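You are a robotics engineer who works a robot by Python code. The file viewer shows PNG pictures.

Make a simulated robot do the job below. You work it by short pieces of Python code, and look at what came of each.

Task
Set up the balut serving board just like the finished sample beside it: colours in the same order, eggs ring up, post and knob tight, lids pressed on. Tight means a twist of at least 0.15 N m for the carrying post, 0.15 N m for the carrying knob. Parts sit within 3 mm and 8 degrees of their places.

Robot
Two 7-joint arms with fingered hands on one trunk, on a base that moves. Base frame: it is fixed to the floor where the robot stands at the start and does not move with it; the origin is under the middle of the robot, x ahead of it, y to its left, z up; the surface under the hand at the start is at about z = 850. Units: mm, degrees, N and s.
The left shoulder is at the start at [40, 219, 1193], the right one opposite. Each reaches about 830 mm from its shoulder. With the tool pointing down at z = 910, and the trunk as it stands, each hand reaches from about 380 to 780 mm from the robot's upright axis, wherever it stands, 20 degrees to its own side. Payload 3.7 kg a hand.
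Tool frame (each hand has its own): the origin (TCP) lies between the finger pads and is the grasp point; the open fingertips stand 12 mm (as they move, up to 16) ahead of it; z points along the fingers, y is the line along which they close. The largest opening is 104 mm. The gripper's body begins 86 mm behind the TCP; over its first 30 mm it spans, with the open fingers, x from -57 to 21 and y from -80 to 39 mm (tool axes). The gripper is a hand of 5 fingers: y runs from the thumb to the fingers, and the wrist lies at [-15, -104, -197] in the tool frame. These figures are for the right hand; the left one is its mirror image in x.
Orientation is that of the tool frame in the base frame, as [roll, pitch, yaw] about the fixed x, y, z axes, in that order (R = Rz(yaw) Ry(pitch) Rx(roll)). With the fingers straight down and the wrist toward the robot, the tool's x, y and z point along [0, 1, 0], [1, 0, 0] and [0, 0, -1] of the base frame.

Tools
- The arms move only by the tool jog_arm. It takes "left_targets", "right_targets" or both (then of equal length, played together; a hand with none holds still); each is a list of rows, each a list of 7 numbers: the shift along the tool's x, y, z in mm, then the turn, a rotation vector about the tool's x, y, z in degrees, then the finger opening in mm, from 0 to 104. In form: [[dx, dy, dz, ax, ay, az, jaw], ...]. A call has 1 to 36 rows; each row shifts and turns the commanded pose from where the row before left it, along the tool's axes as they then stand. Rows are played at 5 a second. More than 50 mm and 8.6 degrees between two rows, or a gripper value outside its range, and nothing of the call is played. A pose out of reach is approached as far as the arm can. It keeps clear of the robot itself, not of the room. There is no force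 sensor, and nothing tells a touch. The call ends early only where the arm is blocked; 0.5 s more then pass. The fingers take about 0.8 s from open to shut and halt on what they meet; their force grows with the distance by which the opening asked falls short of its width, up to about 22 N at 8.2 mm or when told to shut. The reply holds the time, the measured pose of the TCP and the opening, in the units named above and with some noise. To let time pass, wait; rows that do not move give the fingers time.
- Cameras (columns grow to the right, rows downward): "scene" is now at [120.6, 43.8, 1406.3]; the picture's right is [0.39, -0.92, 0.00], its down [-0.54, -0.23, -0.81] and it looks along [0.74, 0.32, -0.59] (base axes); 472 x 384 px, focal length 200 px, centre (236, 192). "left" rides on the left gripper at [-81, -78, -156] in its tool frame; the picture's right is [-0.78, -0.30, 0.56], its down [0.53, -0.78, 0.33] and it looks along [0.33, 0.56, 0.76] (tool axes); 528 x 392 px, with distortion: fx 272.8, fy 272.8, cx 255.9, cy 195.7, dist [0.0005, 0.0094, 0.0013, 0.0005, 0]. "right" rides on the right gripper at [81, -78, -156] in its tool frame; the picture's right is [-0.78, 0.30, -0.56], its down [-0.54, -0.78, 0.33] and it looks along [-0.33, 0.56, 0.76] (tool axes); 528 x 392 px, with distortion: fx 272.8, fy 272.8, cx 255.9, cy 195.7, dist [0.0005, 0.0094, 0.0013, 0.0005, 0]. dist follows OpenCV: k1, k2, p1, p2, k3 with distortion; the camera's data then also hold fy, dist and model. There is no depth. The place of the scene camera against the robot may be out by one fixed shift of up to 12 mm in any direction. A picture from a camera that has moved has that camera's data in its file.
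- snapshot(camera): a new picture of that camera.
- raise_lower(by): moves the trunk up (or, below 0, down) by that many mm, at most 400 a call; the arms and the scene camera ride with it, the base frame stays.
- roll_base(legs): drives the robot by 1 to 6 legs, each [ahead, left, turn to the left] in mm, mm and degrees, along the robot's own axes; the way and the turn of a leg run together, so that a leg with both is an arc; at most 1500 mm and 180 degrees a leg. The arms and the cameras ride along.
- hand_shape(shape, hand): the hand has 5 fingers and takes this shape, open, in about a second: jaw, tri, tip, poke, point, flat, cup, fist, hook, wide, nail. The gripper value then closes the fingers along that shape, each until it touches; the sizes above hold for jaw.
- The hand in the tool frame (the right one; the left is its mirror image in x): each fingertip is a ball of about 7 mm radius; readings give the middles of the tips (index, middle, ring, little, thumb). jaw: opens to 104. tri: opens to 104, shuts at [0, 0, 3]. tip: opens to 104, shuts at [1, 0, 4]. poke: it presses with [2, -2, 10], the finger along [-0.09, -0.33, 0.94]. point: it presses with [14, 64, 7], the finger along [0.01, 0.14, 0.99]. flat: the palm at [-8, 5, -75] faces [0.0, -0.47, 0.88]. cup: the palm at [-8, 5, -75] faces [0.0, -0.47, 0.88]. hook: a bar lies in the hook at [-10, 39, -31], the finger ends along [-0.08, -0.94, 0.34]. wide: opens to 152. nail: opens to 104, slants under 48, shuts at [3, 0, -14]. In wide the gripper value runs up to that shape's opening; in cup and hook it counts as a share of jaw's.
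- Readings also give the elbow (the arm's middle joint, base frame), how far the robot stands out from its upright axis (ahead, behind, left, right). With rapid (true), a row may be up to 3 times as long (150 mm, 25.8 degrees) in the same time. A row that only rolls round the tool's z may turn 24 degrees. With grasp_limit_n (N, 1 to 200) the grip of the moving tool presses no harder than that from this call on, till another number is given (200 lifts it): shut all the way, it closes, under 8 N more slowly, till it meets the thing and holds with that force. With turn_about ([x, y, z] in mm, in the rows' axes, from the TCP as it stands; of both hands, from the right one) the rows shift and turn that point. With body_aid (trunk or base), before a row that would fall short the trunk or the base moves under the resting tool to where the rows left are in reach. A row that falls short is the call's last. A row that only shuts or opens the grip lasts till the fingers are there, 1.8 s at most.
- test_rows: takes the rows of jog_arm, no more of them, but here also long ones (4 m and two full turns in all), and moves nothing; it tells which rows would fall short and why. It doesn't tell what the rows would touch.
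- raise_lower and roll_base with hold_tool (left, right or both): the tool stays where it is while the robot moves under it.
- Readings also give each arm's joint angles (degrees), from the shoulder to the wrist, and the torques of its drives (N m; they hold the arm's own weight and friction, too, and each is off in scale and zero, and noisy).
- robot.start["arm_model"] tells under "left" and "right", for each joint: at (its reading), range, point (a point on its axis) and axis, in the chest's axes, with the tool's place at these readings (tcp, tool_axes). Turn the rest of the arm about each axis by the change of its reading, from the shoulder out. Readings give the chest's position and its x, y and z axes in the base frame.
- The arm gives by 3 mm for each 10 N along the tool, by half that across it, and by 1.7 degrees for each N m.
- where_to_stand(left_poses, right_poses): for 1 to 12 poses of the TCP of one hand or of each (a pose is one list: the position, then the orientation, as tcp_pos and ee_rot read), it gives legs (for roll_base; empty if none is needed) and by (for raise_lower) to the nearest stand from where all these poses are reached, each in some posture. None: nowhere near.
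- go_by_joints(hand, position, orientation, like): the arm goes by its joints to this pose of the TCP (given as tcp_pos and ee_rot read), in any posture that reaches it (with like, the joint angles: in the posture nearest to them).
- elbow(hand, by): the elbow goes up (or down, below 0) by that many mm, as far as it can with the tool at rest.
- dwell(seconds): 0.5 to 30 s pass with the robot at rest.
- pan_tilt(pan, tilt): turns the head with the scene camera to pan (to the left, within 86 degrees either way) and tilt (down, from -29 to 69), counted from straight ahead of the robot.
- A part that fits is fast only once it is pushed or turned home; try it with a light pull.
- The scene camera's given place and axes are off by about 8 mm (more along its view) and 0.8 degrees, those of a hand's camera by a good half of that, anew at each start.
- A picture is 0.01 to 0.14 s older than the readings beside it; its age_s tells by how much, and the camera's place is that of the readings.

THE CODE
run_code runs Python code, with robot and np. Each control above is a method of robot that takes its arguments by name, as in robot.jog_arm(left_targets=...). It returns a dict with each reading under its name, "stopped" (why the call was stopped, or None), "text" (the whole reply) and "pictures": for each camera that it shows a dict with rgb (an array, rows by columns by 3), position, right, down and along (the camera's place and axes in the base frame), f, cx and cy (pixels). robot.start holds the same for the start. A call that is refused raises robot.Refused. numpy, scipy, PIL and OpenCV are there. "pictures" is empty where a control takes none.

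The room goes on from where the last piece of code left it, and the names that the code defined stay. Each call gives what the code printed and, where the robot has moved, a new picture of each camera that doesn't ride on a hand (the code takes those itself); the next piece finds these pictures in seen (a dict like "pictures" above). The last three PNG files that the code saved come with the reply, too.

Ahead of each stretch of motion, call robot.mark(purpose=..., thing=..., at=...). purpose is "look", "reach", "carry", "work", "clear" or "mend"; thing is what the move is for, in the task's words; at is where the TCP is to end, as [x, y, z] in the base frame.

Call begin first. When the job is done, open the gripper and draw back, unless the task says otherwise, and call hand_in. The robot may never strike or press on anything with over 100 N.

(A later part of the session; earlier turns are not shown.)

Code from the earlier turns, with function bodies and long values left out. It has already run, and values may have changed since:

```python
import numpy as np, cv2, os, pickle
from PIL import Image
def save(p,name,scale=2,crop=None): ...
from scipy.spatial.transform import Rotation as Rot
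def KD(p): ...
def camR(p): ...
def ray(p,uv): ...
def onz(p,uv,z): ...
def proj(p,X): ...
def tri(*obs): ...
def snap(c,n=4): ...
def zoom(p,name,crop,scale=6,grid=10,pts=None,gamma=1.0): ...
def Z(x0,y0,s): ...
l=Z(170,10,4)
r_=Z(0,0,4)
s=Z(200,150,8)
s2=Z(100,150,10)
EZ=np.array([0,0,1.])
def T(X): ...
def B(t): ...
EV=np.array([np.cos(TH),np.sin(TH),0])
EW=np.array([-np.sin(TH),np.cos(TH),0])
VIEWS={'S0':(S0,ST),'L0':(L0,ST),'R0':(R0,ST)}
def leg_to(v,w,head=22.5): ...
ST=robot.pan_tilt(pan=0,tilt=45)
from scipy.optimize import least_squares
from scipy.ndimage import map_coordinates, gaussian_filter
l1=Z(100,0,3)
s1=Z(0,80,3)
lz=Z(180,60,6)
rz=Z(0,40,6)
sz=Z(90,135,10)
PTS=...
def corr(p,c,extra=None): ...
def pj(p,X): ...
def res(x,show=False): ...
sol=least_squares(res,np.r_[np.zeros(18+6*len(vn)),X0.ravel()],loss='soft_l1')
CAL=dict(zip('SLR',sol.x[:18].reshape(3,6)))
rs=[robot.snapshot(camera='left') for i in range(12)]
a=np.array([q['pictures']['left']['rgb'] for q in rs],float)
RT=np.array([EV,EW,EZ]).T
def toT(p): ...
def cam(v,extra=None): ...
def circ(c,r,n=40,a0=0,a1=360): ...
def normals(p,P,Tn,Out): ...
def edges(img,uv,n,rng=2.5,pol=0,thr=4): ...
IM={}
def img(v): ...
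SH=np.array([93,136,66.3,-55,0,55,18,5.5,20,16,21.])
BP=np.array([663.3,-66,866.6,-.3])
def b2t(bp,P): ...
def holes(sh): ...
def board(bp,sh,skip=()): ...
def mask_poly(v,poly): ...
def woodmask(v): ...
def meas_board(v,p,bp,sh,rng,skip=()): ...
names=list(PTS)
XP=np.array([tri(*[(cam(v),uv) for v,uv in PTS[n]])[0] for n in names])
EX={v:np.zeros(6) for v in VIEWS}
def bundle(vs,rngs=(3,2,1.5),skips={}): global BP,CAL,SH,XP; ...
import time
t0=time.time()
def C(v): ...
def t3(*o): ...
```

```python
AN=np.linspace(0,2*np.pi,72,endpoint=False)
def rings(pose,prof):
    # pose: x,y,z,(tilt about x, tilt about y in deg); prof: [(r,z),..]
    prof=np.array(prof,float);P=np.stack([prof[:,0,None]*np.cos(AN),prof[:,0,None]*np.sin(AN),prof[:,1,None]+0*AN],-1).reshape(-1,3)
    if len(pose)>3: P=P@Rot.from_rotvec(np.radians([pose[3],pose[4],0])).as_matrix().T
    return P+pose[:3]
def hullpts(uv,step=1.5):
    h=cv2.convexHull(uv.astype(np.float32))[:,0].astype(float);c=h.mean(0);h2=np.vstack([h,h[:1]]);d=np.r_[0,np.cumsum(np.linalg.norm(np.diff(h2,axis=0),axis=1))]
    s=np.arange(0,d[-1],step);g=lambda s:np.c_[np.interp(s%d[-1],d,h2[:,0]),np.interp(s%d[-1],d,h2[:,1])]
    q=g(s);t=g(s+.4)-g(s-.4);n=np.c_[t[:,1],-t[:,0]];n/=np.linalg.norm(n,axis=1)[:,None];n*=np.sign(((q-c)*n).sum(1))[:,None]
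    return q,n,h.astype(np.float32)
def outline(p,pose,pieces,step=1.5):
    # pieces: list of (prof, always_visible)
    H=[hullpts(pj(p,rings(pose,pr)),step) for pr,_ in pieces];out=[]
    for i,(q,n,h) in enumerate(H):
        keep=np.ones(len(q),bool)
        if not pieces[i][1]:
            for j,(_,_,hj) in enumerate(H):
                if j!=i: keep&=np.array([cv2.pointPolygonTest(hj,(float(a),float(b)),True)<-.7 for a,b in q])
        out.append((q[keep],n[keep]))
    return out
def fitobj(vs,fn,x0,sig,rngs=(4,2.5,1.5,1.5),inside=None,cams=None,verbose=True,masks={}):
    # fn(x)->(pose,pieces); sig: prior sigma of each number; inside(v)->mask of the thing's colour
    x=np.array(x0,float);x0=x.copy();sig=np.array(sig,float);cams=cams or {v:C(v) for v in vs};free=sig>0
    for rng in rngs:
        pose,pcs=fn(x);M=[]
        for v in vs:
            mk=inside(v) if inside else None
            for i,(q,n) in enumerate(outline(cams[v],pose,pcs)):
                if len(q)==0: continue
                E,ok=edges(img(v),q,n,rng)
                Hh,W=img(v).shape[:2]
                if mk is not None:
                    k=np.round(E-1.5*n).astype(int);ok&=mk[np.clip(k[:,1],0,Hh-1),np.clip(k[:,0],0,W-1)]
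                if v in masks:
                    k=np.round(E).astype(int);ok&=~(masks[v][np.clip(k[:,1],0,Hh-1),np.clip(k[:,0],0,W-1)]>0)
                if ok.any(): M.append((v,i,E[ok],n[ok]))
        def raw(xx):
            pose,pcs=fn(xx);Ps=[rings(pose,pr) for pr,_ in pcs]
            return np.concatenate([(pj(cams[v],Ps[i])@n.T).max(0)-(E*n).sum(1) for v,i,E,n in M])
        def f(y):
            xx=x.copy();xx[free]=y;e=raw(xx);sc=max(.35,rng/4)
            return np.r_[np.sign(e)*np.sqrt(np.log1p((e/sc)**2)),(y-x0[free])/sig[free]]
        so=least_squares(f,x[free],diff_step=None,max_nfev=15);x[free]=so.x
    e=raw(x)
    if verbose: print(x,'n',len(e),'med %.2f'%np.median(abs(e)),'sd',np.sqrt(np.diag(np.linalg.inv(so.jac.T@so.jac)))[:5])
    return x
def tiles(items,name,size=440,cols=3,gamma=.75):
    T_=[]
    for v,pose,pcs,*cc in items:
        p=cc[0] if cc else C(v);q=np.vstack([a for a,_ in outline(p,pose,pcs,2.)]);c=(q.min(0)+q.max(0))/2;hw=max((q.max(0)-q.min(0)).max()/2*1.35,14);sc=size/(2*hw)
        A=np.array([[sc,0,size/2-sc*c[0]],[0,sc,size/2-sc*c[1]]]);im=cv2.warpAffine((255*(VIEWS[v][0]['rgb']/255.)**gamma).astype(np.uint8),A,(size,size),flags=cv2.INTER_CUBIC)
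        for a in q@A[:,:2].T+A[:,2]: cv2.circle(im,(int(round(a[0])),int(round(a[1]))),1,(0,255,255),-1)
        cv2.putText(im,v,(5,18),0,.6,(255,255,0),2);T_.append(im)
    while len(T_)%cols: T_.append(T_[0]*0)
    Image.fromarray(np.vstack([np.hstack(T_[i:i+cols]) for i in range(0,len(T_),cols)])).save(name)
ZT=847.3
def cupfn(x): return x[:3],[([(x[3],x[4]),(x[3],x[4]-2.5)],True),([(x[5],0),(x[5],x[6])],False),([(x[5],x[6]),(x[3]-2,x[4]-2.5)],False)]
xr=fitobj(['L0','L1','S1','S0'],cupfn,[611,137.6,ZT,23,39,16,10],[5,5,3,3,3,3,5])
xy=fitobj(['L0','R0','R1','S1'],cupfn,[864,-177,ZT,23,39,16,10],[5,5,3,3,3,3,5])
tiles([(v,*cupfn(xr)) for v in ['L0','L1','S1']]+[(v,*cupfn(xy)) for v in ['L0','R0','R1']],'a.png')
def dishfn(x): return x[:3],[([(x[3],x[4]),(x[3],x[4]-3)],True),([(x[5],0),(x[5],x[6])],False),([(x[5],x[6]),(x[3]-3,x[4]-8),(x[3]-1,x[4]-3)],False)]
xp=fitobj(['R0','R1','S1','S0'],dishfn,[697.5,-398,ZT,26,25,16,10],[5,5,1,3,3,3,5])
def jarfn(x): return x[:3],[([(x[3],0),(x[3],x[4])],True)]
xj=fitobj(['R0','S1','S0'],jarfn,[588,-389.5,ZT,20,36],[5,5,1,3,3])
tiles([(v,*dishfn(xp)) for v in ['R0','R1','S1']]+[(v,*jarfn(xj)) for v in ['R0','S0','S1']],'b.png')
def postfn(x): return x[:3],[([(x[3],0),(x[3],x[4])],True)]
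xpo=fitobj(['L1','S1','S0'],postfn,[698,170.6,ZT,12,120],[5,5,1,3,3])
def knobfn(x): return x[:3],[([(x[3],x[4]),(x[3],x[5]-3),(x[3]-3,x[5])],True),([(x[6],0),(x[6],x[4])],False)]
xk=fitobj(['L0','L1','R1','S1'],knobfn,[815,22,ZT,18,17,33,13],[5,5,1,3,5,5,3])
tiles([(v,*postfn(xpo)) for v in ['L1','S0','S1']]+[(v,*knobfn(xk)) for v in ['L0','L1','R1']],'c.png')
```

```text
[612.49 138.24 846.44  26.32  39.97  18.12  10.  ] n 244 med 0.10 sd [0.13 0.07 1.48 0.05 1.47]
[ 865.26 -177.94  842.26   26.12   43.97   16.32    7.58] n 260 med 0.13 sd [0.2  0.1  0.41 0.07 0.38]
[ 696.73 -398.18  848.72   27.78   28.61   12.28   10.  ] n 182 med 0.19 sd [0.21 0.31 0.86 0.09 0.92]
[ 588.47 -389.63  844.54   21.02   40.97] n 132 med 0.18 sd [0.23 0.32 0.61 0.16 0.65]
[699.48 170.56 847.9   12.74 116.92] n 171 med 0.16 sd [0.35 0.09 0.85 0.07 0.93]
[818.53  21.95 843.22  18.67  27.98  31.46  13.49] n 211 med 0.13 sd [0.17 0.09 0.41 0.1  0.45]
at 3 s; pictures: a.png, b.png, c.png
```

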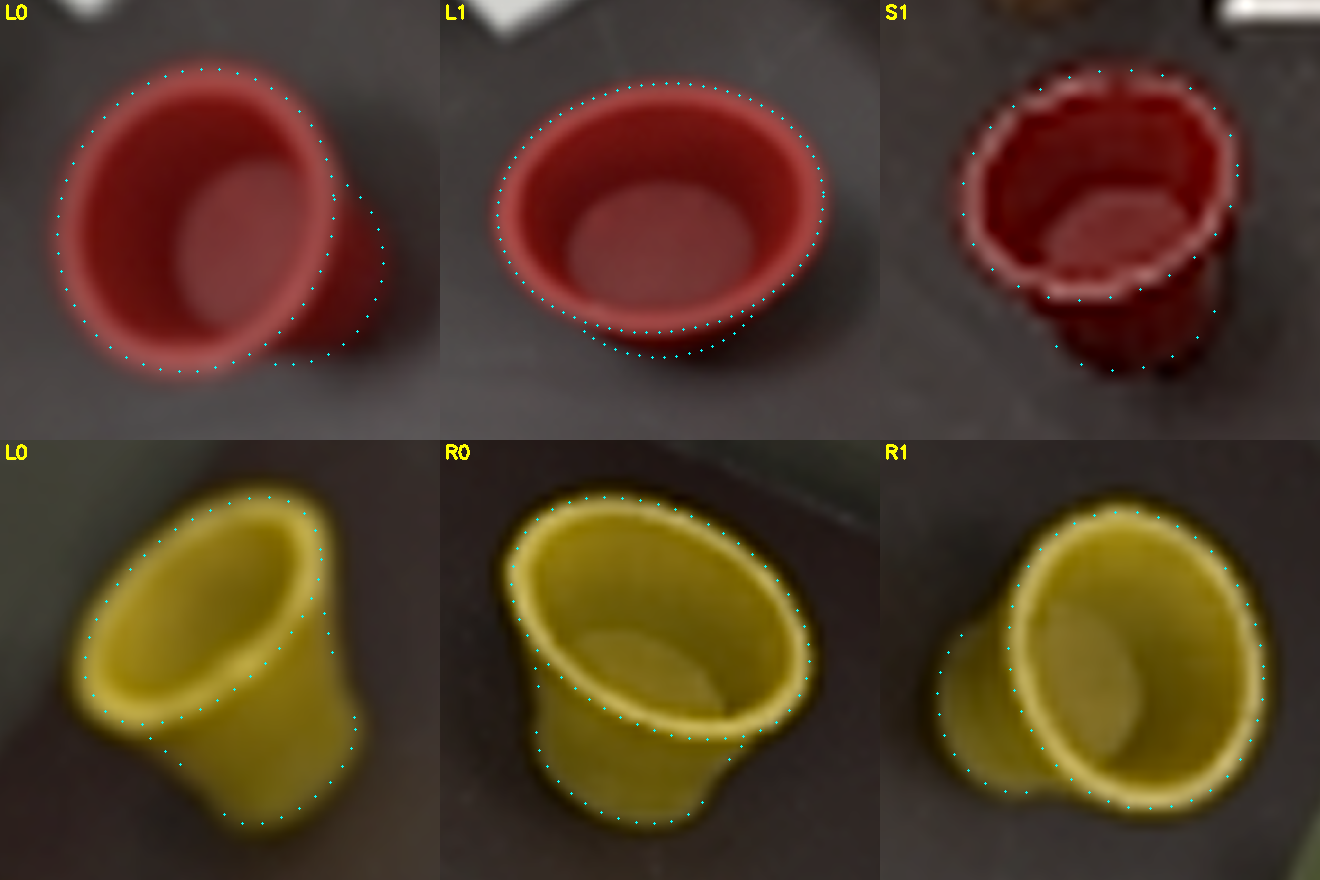

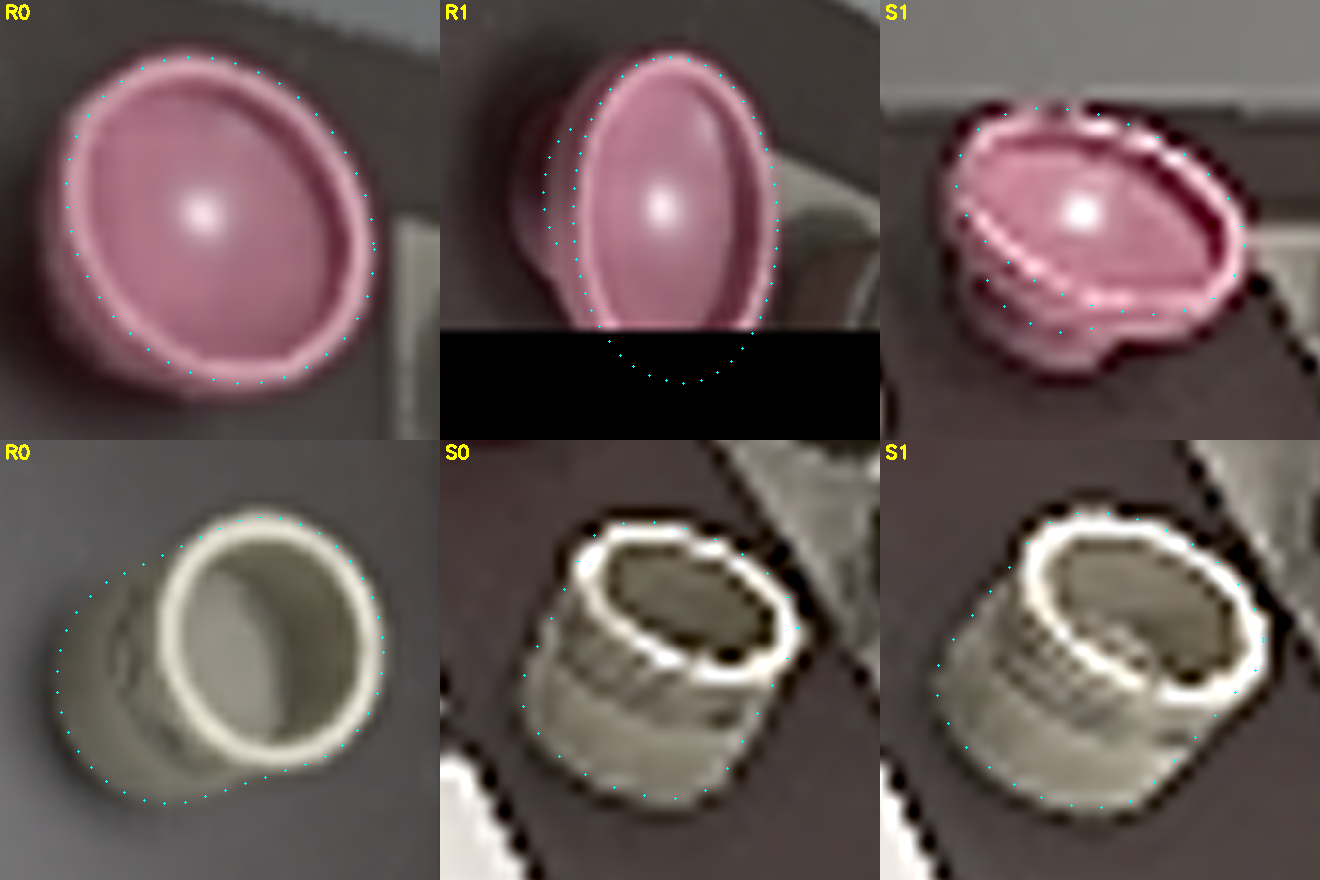

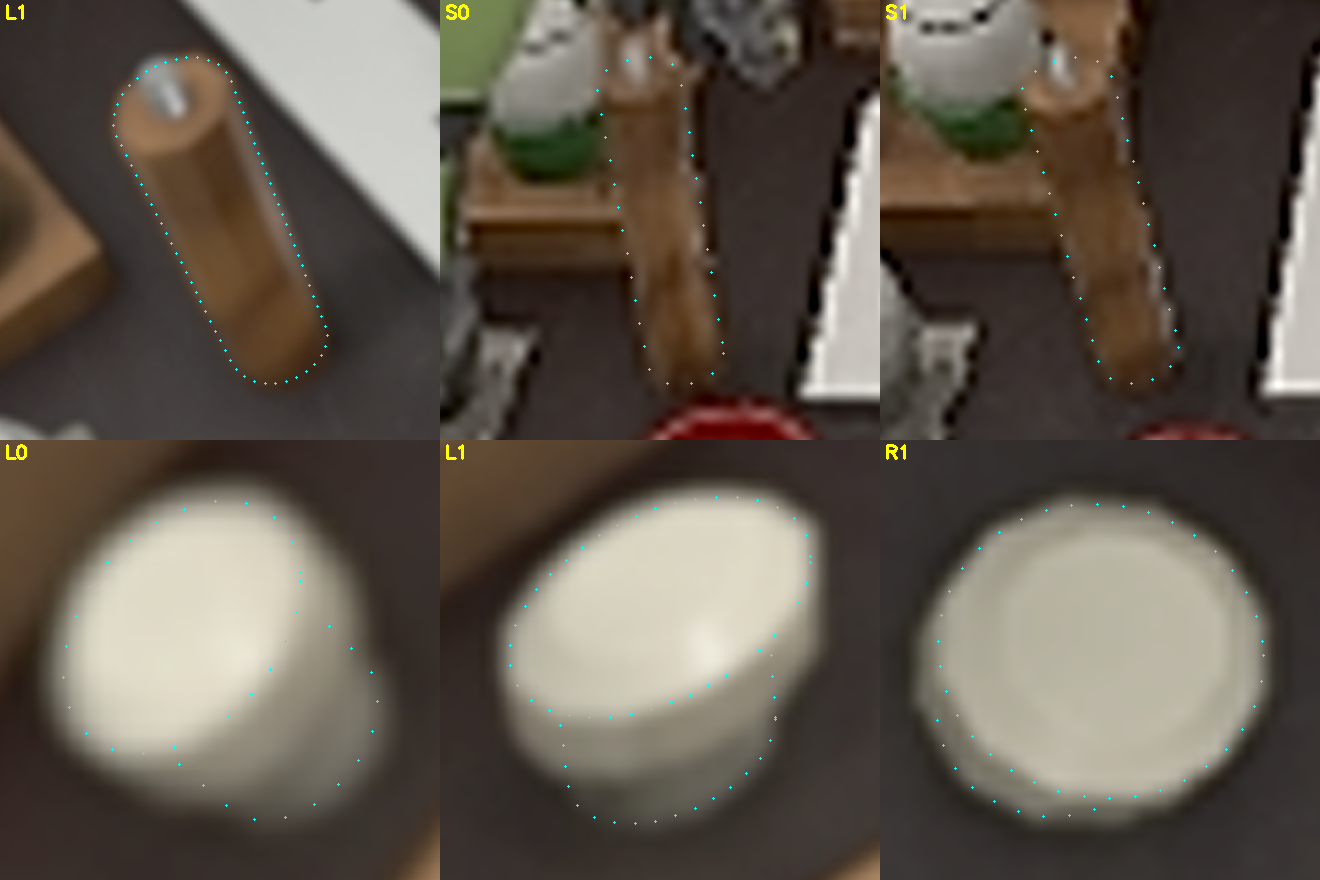

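```python
robot.mark(purpose='reach',thing='egg cups',at=B([612,138,880]).tolist())
ST=robot.hand_shape(shape='tri',hand='left')
ST=robot.hand_shape(shape='tri',hand='right')
print(ST['text'])
def look(*cs,n=5):
    global VN
    VN+=1;out=[]
    for c in cs:
        v=c[0].upper()+str(VN);VIEWS[v]=(snap(c,n),ST);out.append(v)
    return out if len(out)>1 else out[0]
VN=1
vs=look('scene','left','right');print(vs)
zoom(VIEWS['S2'][0],'a.png',(0,0,330,240),4,grid=20,gamma=.7)
zoom(VIEWS['L2'][0],'b.png',(0,0,528,392),2,grid=20,gamma=.7)
zoom(VIEWS['R2'][0],'c.png',(0,0,528,392),2,grid=20,gamma=.7)
```

```text
time_s: 5.2
left_tcp_pos: [388.9, 485.2, 1103.5]
left_ee_rot: [-179.9, 0.2, 112.3]
left_opening: 102.1
left_shape: tri
left_fingertips: [[-8.0, 57.8, 2.2], [9.3, 58.9, 4.3], [24.9, -7.1, -55.5], [36.5, -10.0, -62.0], [-0.4, -60.8, 2.3]]
left_joint angles: [62.5, 71.8, -32.9, 129.8, 73.4, -95.7, 47.9]
left_joint torques: [6.21, 5.29, 3.94, -1.06, -0.43, 0.64, 0.02]
left_elbow: [65.5, 587.7, 1158.5]
right_tcp_pos: [688.3, 238.8, 1153.0]
right_ee_rot: [-179.9, 0.0, 112.2]
right_opening: 102.3
right_shape: tri
right_fingertips: [[7.9, 57.5, 2.8], [-8.6, 58.8, 4.4], [-24.8, -8.4, -53.2], [-36.3, -9.2, -55.4], [0.4, -58.6, 2.2]]
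right_joint angles: [101.1, 17.9, -76.7, 79.2, -115.0, 89.9, -121.5]
right_joint torques: [21.15, 0.03, 7.28, -1.66, -0.33, -0.28, 0.03]
right_elbow: [555.6, -89.9, 1256.9]
trunk travel left (down, up): [-430.0, 42.0]
robot x, y, heading: [129.4, 52.2, 22.1]
stands out: [664.0, 322.0, 594.0, 368.0]
chest position: [129.9, 55.6, 1191.5]
chest axes: [[0.925, 0.3799, -0.0023], [-0.3799, 0.925, -0.0014], [0.0016, 0.0022, 1.0]]
head pan, tilt: [0.0, 44.9]
['S2', 'L2', 'R2']
at 5 s; pictures: scene, a.png, b.png, c.png
```

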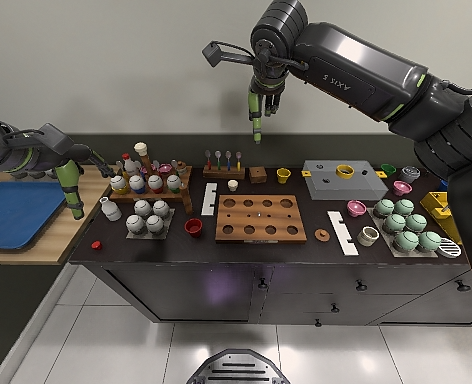

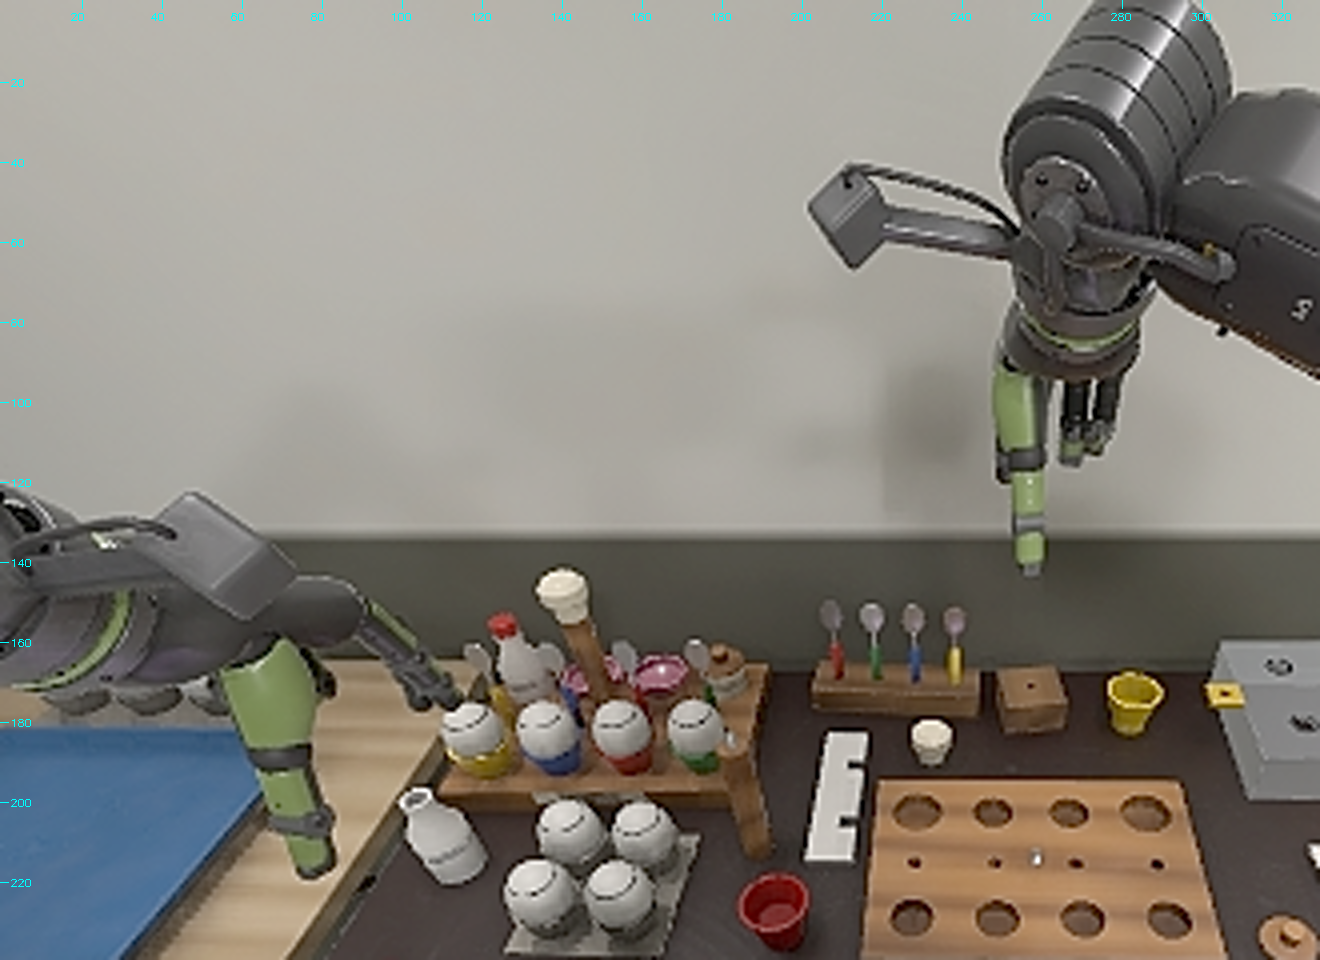

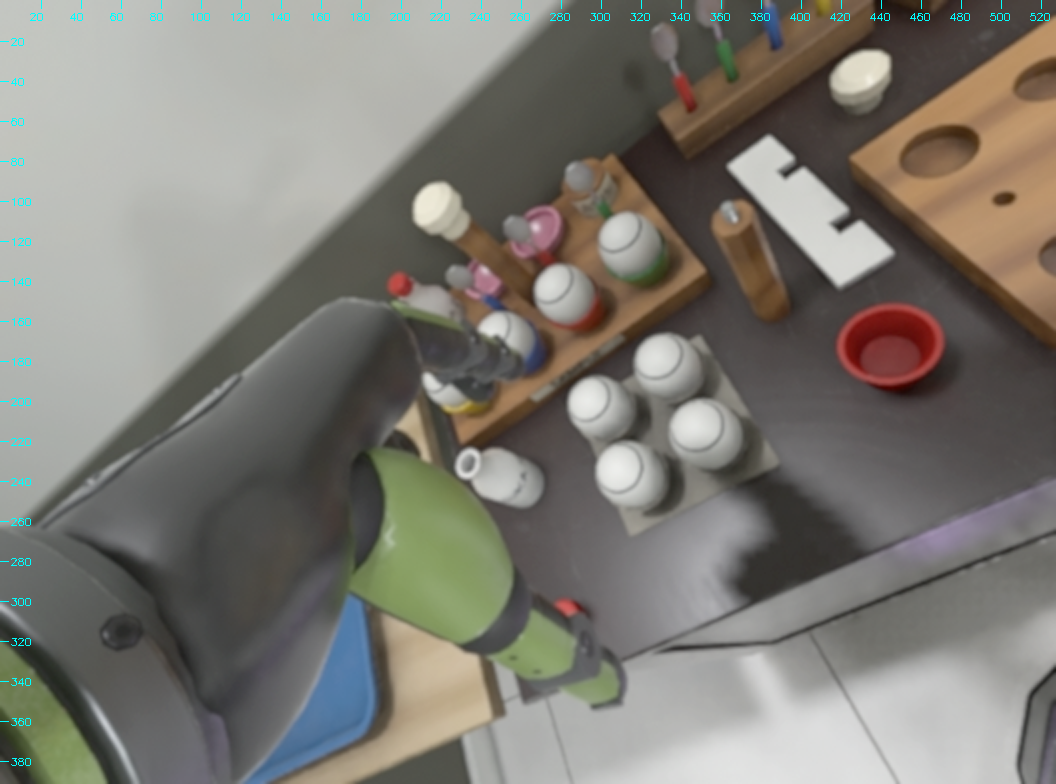

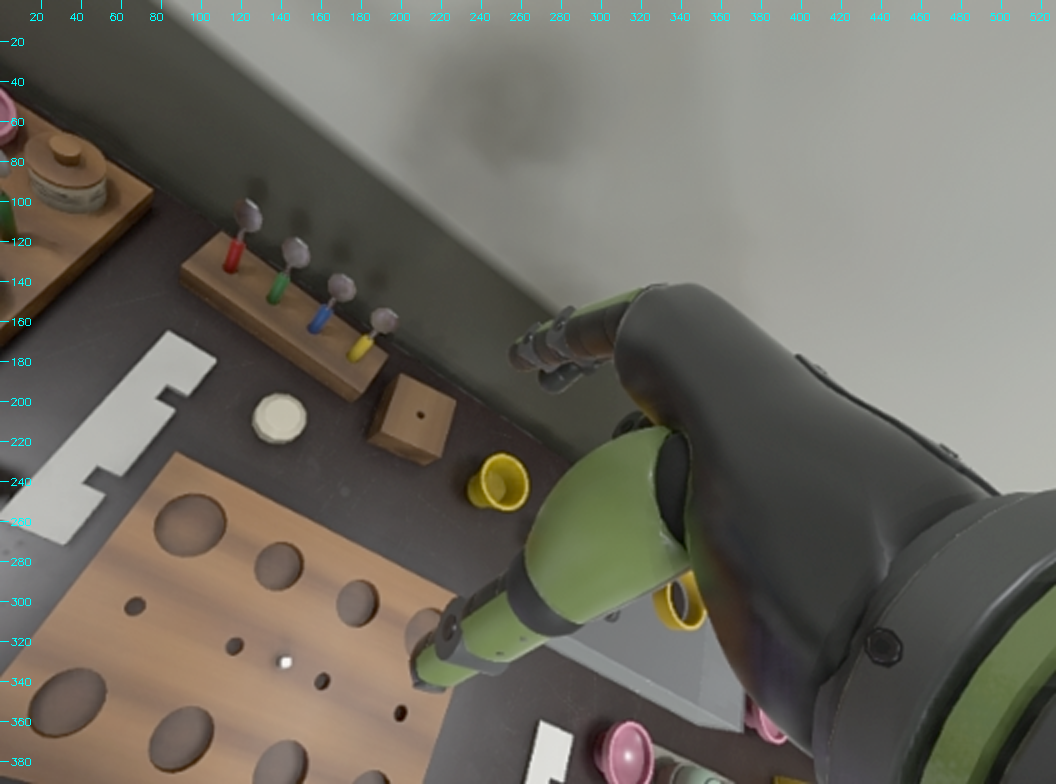

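```python
from scipy.spatial.transform import Slerp
R0T=np.array([[0,1,0],[1,0,0],[0,0,-1.]])
def ori(yaw=0,pitch=0,roll=0):
    # table frame; yaw to the left; pitch>0: fingers point ahead; roll>0: fingers point to the left
    return Rot.from_euler('z',yaw,degrees=True).as_matrix()@Rot.from_euler('y',-pitch,degrees=True).as_matrix()@Rot.from_euler('x',roll,degrees=True).as_matrix()@R0T
def meas(h,st=None):
    st=st or ST;return T(st[h+'_tcp_pos']),RT.T@Rot.from_euler('xyz',st[h+'_ee_rot'],degrees=True).as_matrix()
def ypr(R): a=Rot.from_matrix(R@R0T.T).as_euler('ZYX',degrees=True);return np.array([a[0],-a[1],a[2]])
CMD={h:[*meas(h),104.] for h in ['left','right']}
def plan(h,wps,vmax=42,amax=18,wmax=7.5,rad=45,start=None,vend=None):
    # wps: list of (pos or None, R or None, jaw or None[, speed limit on the way there])
    p,R,j=start or CMD[h];P=[np.array(p,float)];Rs=[R];J=[j];V=[]
    for w in wps:
        P.append(np.array(w[0],float) if w[0] is not None else P[-1]);Rs.append(w[1] if w[1] is not None else Rs[-1]);J.append(w[2] if w[2] is not None else J[-1]);V.append(w[3] if len(w)>3 else vmax)
    P=np.array(P);ang=[np.degrees(Rot.from_matrix(Rs[i].T@Rs[i+1]).magnitude()) for i in range(len(V))]
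    Ls=np.array([max(np.linalg.norm(P[i+1]-P[i]),ang[i]*3.,.01) for i in range(len(V))]);S=np.r_[0,np.cumsum(Ls)]
    s=np.unique(np.r_[np.linspace(0,S[-1],600),S]);X=np.stack([np.interp(s,S,P[:,k]) for k in range(3)],1)
    for i in range(1,len(V)):
        r=min(rad,Ls[i-1]*.45,Ls[i]*.45);k=(s>S[i]-r)&(s<S[i]+r);t=((s[k]-S[i]+r)/(2*r))[:,None]
        a=P[i]+(P[i-1]-P[i])*r/Ls[i-1];b=P[i]+(P[i+1]-P[i])*r/Ls[i];X[k]=(1-t)**2*a+2*t*(1-t)*P[i]+t*t*b
    seg=np.clip(np.searchsorted(S,s,side='right')-1,0,len(V)-1);vl=np.array([min(V[i],wmax*Ls[i]/max(ang[i],1e-6)) for i in range(len(V))])[seg]
    v=vl.copy();v[0]=v[-1]=min(2.,vl.min());ds=np.diff(s)
    for i in range(1,len(s)): v[i]=min(v[i],np.sqrt(v[i-1]**2+2*amax*ds[i-1]))
    for i in range(len(s)-2,-1,-1): v[i]=min(v[i],np.sqrt(v[i+1]**2+2*amax*.7*ds[i]))
    t=np.r_[0,np.cumsum(2*ds/(v[1:]+v[:-1]))];n=max(1,int(np.ceil(t[-1])));sk=np.interp(np.linspace(0,t[-1],n+1)[1:],t,s)
    sl=Slerp(S,Rot.from_matrix(Rs));return [(np.array([np.interp(a,s,X[:,k]) for k in range(3)]),sl(min(a,S[-1])).as_matrix(),float(np.interp(a,S,J))) for a in sk]
def rows(h,poses,start=None):
    p,R,j=start or CMD[h];o=[]
    for q,Q,jj in poses:
        o.append([*map(float,R.T@(q-p)),*map(float,Rot.from_matrix(R.T@Q).as_rotvec(degrees=True)),float(jj)]);p,R=q,Q
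    return o
def report(h):
    p,R=meas(h);print(h,'meas',p,ypr(R),'cmd',CMD[h][0],ypr(CMD[h][1]),'open',ST[h+'_opening'],'J',ST[h+'_joint angles'])
def play(L=None,R=None,quiet=False,**kw):
    global ST
    d={h:list(x) for h,x in (('left',L),('right',R)) if x};n=max(len(x) for x in d.values())
    for h in d: d[h]+=[d[h][-1]]*(n-len(d[h]))
    for i in range(0,n,36):
        ST=robot.jog_arm(**{h+'_targets':rows(h,x[i:i+36]) for h,x in d.items()},**kw)
        for h,x in d.items(): CMD[h]=list(x[i:i+36][-1])
        if ST['stopped'] or any(np.linalg.norm(meas(h)[0]-CMD[h][0])>8 for h in d):
            print('STOPPED/OFF',ST['text']);[report(h) for h in d];raise RuntimeError('stopped')
    if not quiet:
        for h in d: report(h)
def go(h,wps,kw={},**k): play(**{h[0].upper():plan(h,wps,**k)},**kw)
def grip(h,j,n=None,hold=0):
    p,R,_=CMD[h];play(**{h[0].upper():[(p,R,j)]*(1+hold)},**({'grasp_limit_n':n} if n else {}));print('tips',ST[h+'_fingertips'])
def test(h,poses,full=False):
    r=robot.test_rows(**{h+'_targets':rows(h,[(np.array(p,float),R,70) for p,R in poses])});print(h,r['text'][:700] if not full else r['text'])
    return r
def mark(pu,th,at): robot.mark(purpose=pu,thing=th,at=[float(round(a,1)) for a in B(at)])
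def hole(k): return b2t(BP,[holes(SH)[k][0]])[0][0]
for k in holes(SH): print(k,hole(k))
print(t3(('R0',r_(687,400)),('S1',s1(919,281)),('S0',s(787,315))), t3(('R0',r_(1154,585)),('S1',s1(1143,284))))
test('right',[([865,-178,960],ori(10)),([865,-178,880],ori(10)),([865,-178,950],ori(10)),([610,33,950],ori(20)),([610,33,892],ori(20))])
test('left',[([612,138,960],ori(15)),([612,138,880],ori(15)),([612,138,950],ori(15)),([610,-100,950],ori(-20)),([610,-100,892],ori(-20))])
```

```text
F1 [610.46  33.01 867.13]
M1 [664.74  32.6  867.13]
B1 [721.03  32.18 867.13]
F2 [609.96 -33.38 867.13]
M2 [664.23 -33.79 867.13]
B2 [720.53 -34.21 867.13]
F3 [609.46 -99.77 867.13]
M3 [ 663.73 -100.18  867.13]
B3 [ 720.03 -100.6   867.13]
F4 [ 608.96 -166.15  867.13]
M4 [ 663.23 -166.56  867.13]
B4 [ 719.53 -166.99  867.13]
(array([ 845.6 , -258.91,  897.  ]), [0.3, 0.6, 0.7]) (array([ 849.73, -549.24,  887.43]), [0.3, 0.3])
right every row is in reach
right fingertips at the last pose, as now bent (base frame): [[587.0, 307.0, 889.0], [599.0, 295.0, 888.0], [561.0, 238.0, 945.0], [568.0, 229.0, 948.0], [507.0, 222.0, 890.0]]
left every row is in reach
left fingertips at the last pose, as now bent (base frame): [[660.0, 134.0, 889.0], [660.0, 151.0, 888.0], [593.0, 164.0, 947.0], [591.0, 175.0, 954.0], [541.0, 137.0, 890.0]]
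at 5 s; pictures: scene
```

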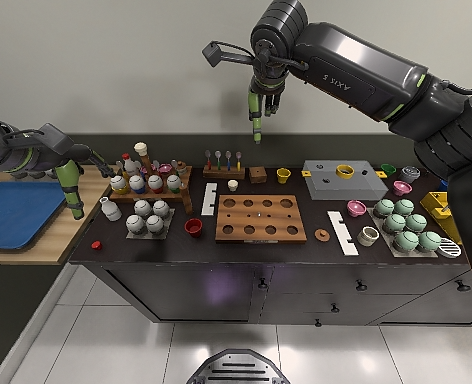

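```python
mark('reach','yellow egg cup',[865,-178,880])
go('right',[([858,-176,1010],ori(10),76),([864,-178,935],None,76)])
vs=look('scene','right');print(vs)
zoom(VIEWS[vs[1]][0],'a.png',(0,0,528,392),2.5,grid=20,gamma=.7)
tiles([(v,*cupfn(xy)) for v in vs],'b.png',size=600,cols=2)
print(ST['right_fingertips'])
```

```text
right meas [ 862.   -180.08  935.8 ] [10.1 -0.4  0.1] cmd [ 864. -178.  935.] [10. -0.  0.] open 74.1 J [80.4, 19.2, -78.4, 42.1, -111.0, 53.0, -165.1]
['S3', 'R3']
[[7.5, 44.8, 4.4], [-8.9, 45.3, 4.2], [-25.6, -7.0, -55.2], [-37.3, -8.2, -62.0], [-0.2, -47.1, 3.5]]
at 16 s; pictures: scene, a.png, b.png
```

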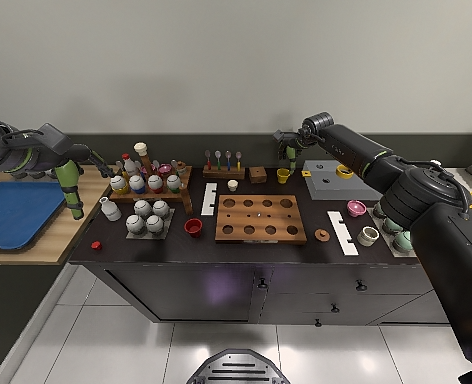

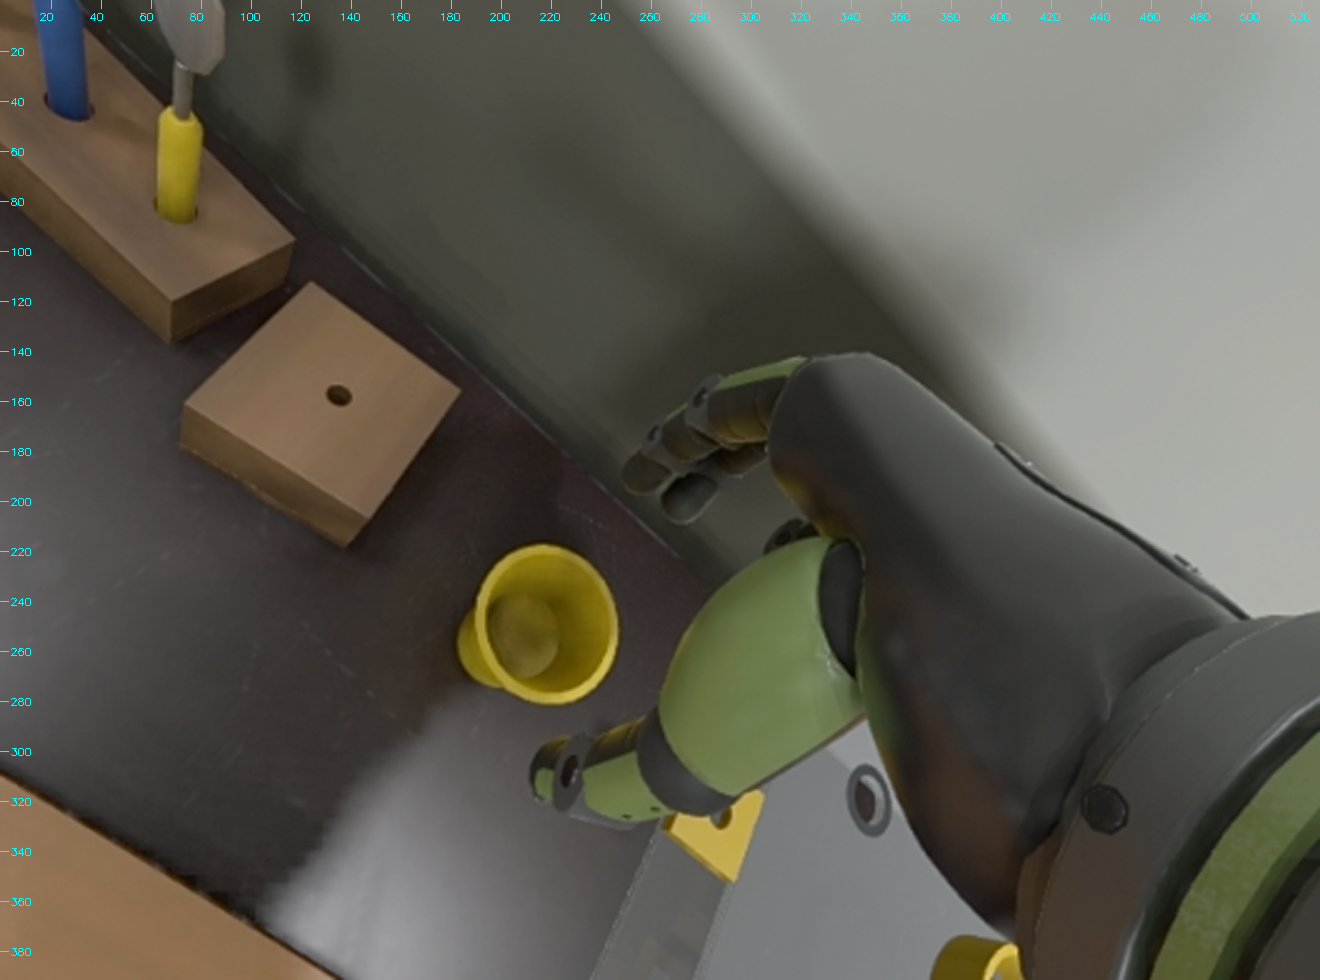

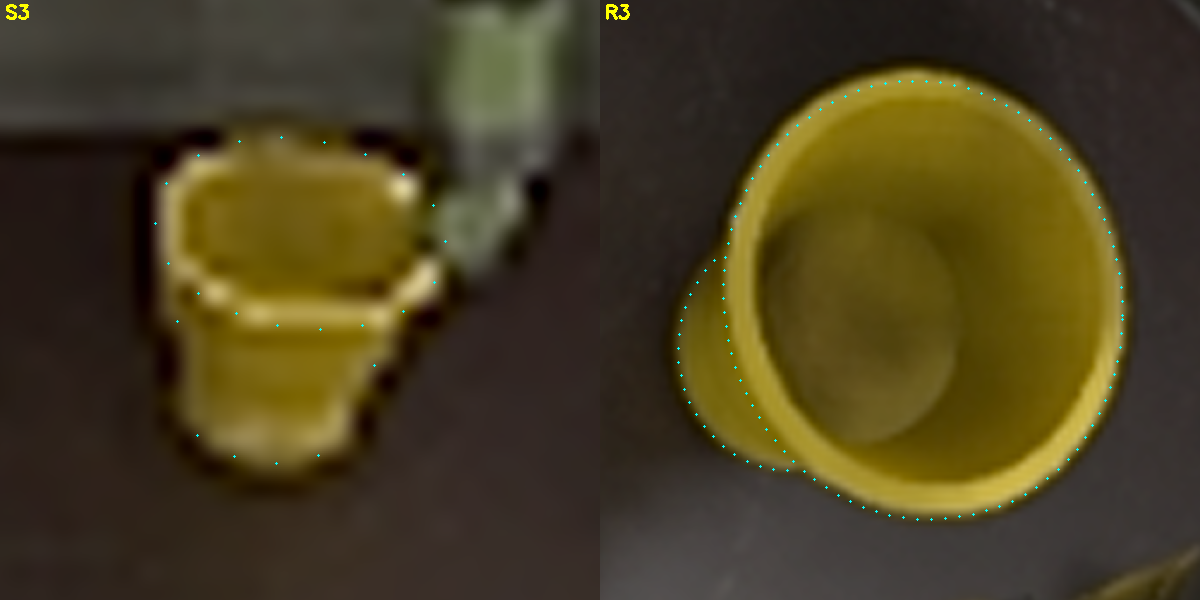

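```python
GAM=1.0;IM.clear()
def img(v):
    if v not in IM: IM[v]=(VIEWS[v][0]['rgb']/255.)**GAM*255
    return IM[v]
# nominal mounts
MNT={}
for k,h in (('L','left'),('R','right')):
    Rs=[];ps=[]
    for v in VIEWS:
        if v[0]==k:
            p,st=VIEWS[v];t,R=meas(h,st);q=toT(p);Rs.append(R.T@camR(q));ps.append(R.T@(q['position']-t))
    U,_,Vt=np.linalg.svd(np.mean(Rs,0));MNT[k]=(np.array([81. if k=='R' else -81.,-78,-156]),U@Vt);print(k,np.array(ps),Rot.from_matrix([MNT[k][1].T@a for a in Rs]).as_rotvec(degrees=True))
def toolcam(v):
    q=dict(VIEWS[v][0]);p,R=MNT[v[0]];q.update(position=p,right=R[:,0],down=R[:,1],along=R[:,2]);return corr(q,CAL[v[0]])
def tcp_of(v,c=None):
    c=c or C(v);tc=toolcam(v);R=camR(c)@camR(tc).T;return c['position']-R@tc['position'],R
print(tcp_of('R3')[0],ypr(tcp_of('R3')[1]))
def cupfn(x): return x[:3],[([(x[3],x[4]),(x[3],x[4]-.01)],True),([(x[7],x[4]),(x[7],x[4]-.01)],True),([(x[5],0),(x[5],x[6])],False),([(x[5],x[6]),(x[3]-2,x[4]-2.5)],False)]
for GAM in (1.6,1.0):
    IM.clear()
    xy=fitobj(['R0','R1','R3'],cupfn,[865,-177.5,844,26.5,42,16,10,23],[5,5,3,3,3,3,5,2],rngs=(2,1.5,1.2))
    fitobj(['R3'],cupfn,xy,[5,5,0,3,0,3,0,2],rngs=(2,1.5,1.2))
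    xr=fitobj(['L0','L1'],cupfn,[612.5,138.2,844,26.5,42,16,10,23],[5,5,3,3,3,3,5,2],rngs=(2,1.5,1.2))
tiles([(v,*cupfn(xy)) for v in ['R3','R0','R1']],'b.png',size=500,cols=3)
r3=Z(0,0,2.5)
print(t3(('R3',r3(339,396)),('R1',rz(1262,1005)),('R0',r_(228,183))))
print('block bottom',t3(('R3',r3(346,547)),('R1',rz(1272,1157)),('R0',r_(308,321))),'top',t3(('R3',r3(363,516)),('R1',rz(1322,1130)),('R0',r_(314,268))))
print('rack bottom',t3(('R3',r3(172,343)),('R1',rz(1056,968))),'top',t3(('R3',r3(172,301)),('R1',rz(1086,940))),t3(('R3',r3(295,240)),('R1',rz(1165,825))))
print('wall',onz(C('R3'),r3(560,445),844))
```

```text
L [[ -81.4   -78.98 -157.76]
 [ -82.23  -77.01 -154.48]
 [ -82.23  -77.01 -154.48]] [[ 0.05  0.14  0.02]
 [-0.03 -0.07 -0.01]
 [-0.02 -0.07 -0.01]]
R [[  80.57  -78.57 -154.12]
 [  81.77  -78.9  -154.36]
 [  81.77  -78.9  -154.36]
 [  80.96  -78.99 -155.61]] [[ 0.02  0.01  0.08]
 [-0.03 -0.01 -0.07]
 [-0.03 -0.01 -0.07]
 [ 0.05  0.01  0.06]]
[ 861.15 -180.2   935.45] [10.08 -0.34  0.14]
[ 866.74 -178.09  840.94   26.74   43.12   16.81   13.15   23.58] n 488 med 0.12 sd [0.11 0.07 0.44 0.04 0.44]
[ 866.78 -178.08  840.94   26.74   43.12   16.87   13.15   23.6 ] n 265 med 0.07 sd [0.03 0.03 0.03 0.07 0.03]
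[612.47 138.19 843.31  26.67  41.95  11.32  10.    22.64] n 311 med 0.17 sd [0.12 0.06 1.98 0.05 1.97]
[ 866.79 -178.09  840.34   26.86   43.71   16.77   13.22   23.56] n 475 med 0.12 sd [0.11 0.07 0.44 0.04 0.44]
[ 866.83 -178.09  840.34   26.85   43.71   16.85   13.22   23.58] n 267 med 0.07 sd [0.03 0.03 0.03 0.07 0.03]
[612.46 138.16 841.73  26.94  43.52  16.16  10.    22.65] n 332 med 0.17 sd [0.11 0.05 1.03 0.05 1.03]
(array([882.65, -77.74, 877.42]), [0.6, 0.2, 0.4])
block bottom (array([ 856.85, -111.27,  844.31]), [0.3, 0.6, 0.3]) top (array([ 856.23, -110.62,  878.72]), [1.4, 0.3, 1.2])
rack bottom (array([874.78, -23.77, 843.6 ]), [0.5, 0.5]) top (array([873.98, -23.61, 870.78]), [0.4, 0.4]) (array([921.44, -27.16, 871.19]), [0.2, 0.2])
wall [ 954.02 -148.47  844.  ]
at 16 s; pictures: b.png
```

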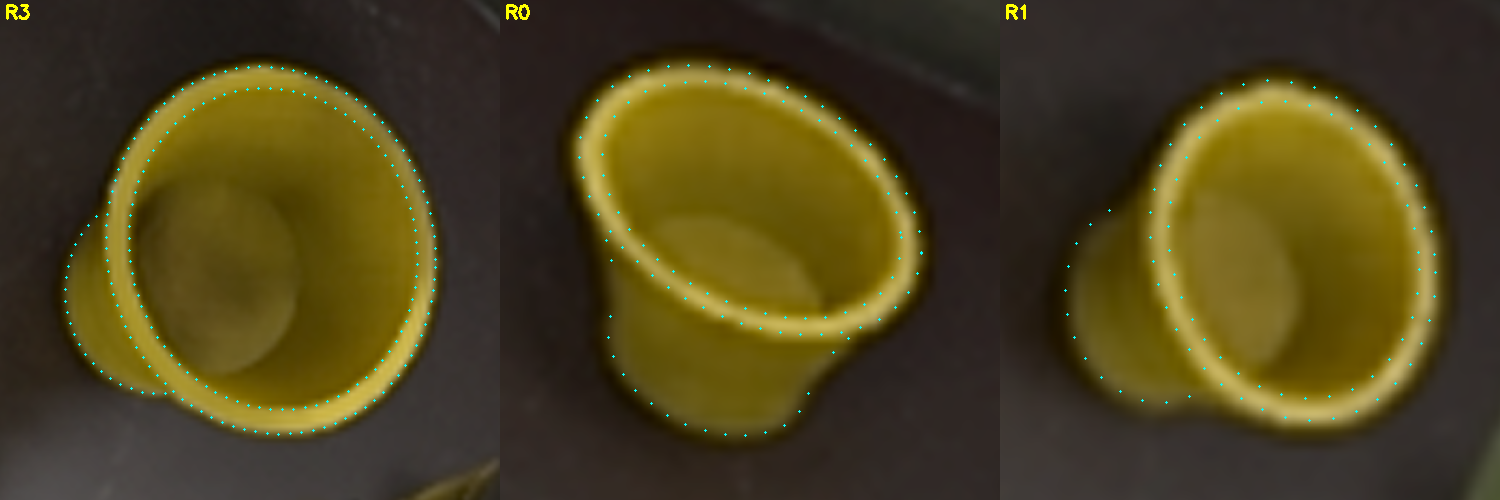

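```python
def Rto(h,R):
    # commanded orientation that should give the measured orientation R
    return R@meas(h)[1].T@CMD[h][1]
p=CMD['right'][0]+[5.2,2.4,882.5-935.6]
go('right',[(p+[0,0,22],Rto('right',ori(10)),74),(p,None,70,20)])
grip('right',0,12)
vs=look('scene','right');print(vs)
zoom(VIEWS[vs[1]][0],'a.png',(130,130,380,350),5,grid=20,gamma=.7)
print(ST['time_s'])
```

```text
right meas [ 867.04 -177.84  882.1 ] [10.2  0.1  0.1] cmd [ 869.2 -175.6  881.9] [ 9.9  0.4 -0.1] open 68.5 J [76.1, 14.8, -78.5, 33.3, -110.4, 46.2, -169.3]
right meas [ 867.08 -177.75  882.2 ] [10.2  0.1  0.1] cmd [ 869.2 -175.6  881.9] [ 9.9  0.4 -0.1] open 39.0 J [76.1, 14.8, -78.5, 33.3, -110.4, 46.2, -169.3]
tips [[8.2, 25.1, 3.7], [-7.4, 24.1, 4.0], [-25.6, -7.0, -55.2], [-35.7, -7.8, -62.0], [-0.1, -28.9, 2.2]]
['S4', 'R4']
23.0
at 23 s; pictures: scene, a.png
```

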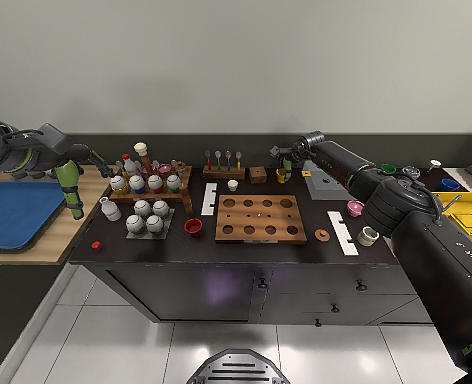

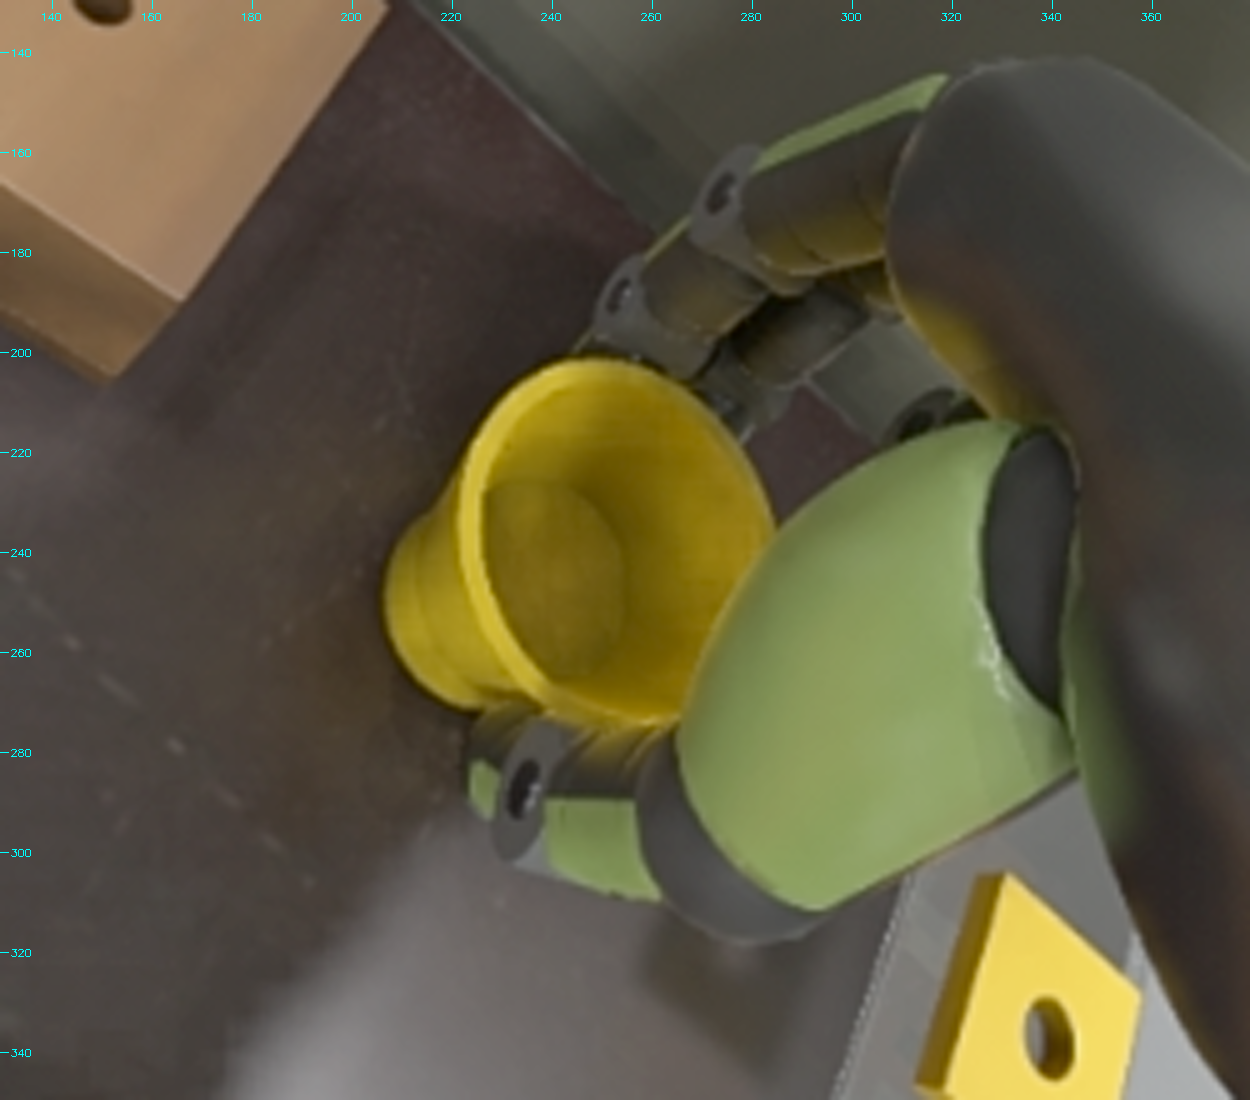

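```python
FL=np.diag([1,-1,-1.])
def flipcam(c):
    q=dict(c)
    for k in ['position','right','down','along']: q[k]=FL@np.array(c[k])
    return q
def colmask(v,col):
    hsv=cv2.cvtColor(VIEWS[v][0]['rgb'],cv2.COLOR_RGB2HSV).astype(int);H,S_,V=hsv[...,0],hsv[...,1],hsv[...,2]
    return {'yellow':(H>18)&(H<31)&(S_>140)&(V>70),'red':((H<7)|(H>172))&(S_>110)&(V>40),'green':(H>52)&(H<85)&(S_>70)&(V>25),'blue':(H>98)&(H<122)&(S_>80)&(V>35),
     'pink':(H>155)&(H<178)&(S_>50)&(V>70),'wood':(H>6)&(H<19)&(S_>80)&(V>45),'white':(S_<60)&(V>100),'cream':(S_<80)&(V>80)}[col]
def thumbmask(v,d=3):
    hsv=cv2.cvtColor(VIEWS[v][0]['rgb'],cv2.COLOR_RGB2HSV).astype(int);m=(hsv[...,0]>33)&(hsv[...,0]<52)&(hsv[...,1]>70)&(hsv[...,2]>50)
    return cv2.dilate(m.astype(np.uint8),np.ones((2*d+1,2*d+1),np.uint8))
CUP=[26.8,43,16.7,10,23.6]
def cup5(x):
    ro,H,rf,hf,ri=x[5:10] if len(x)>5 else CUP
    return x[:5],[([(ro,0),(ro,-.01)],True),([(ri,0),(ri,-.01)],True),([(rf,-H),(rf,hf-H)],False),([(rf,hf-H),(ro-2,-2.5)],False)]
v='R4'
x=fitobj([v],cup5,[866,-178,886,0,0]+CUP,[8,8,8,10,10,0,0,0,0,0],rngs=(8,5,3,2,1.5),inside=lambda v:colmask(v,'yellow'),masks={v:thumbmask(v)})
x=fitobj([v],cup5,x,[8,8,8,10,10,0,3,2,0,1],rngs=(2,1.5),inside=lambda v:colmask(v,'yellow'),masks={v:thumbmask(v)})
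t,R=tcp_of(v);print(t,ypr(R),R.T@(x[:3]-t))
tiles([(v,*cup5(x))],'b.png',size=900,cols=1)
zoom(VIEWS['S4'][0],'c.png',(255,125,325,195),10,gamma=.7)
```

```text
[ 869.7  -176.02  885.63    0.1     0.48   26.8    43.     16.7    10.     23.6 ] n 220 med 0.07 sd [0.11 0.06 0.19 0.12 0.09]
[ 869.85 -176.08  885.4    -0.01    0.38   26.8    42.91   16.85   10.     23.57] n 217 med 0.07 sd [0.27 0.14 0.42 0.2  0.22]
[ 867.49 -177.06  881.1 ] [ 9.97  0.13 -0.01] [ 0.56  2.51 -4.3 ]
at 23 s; pictures: b.png, c.png
```

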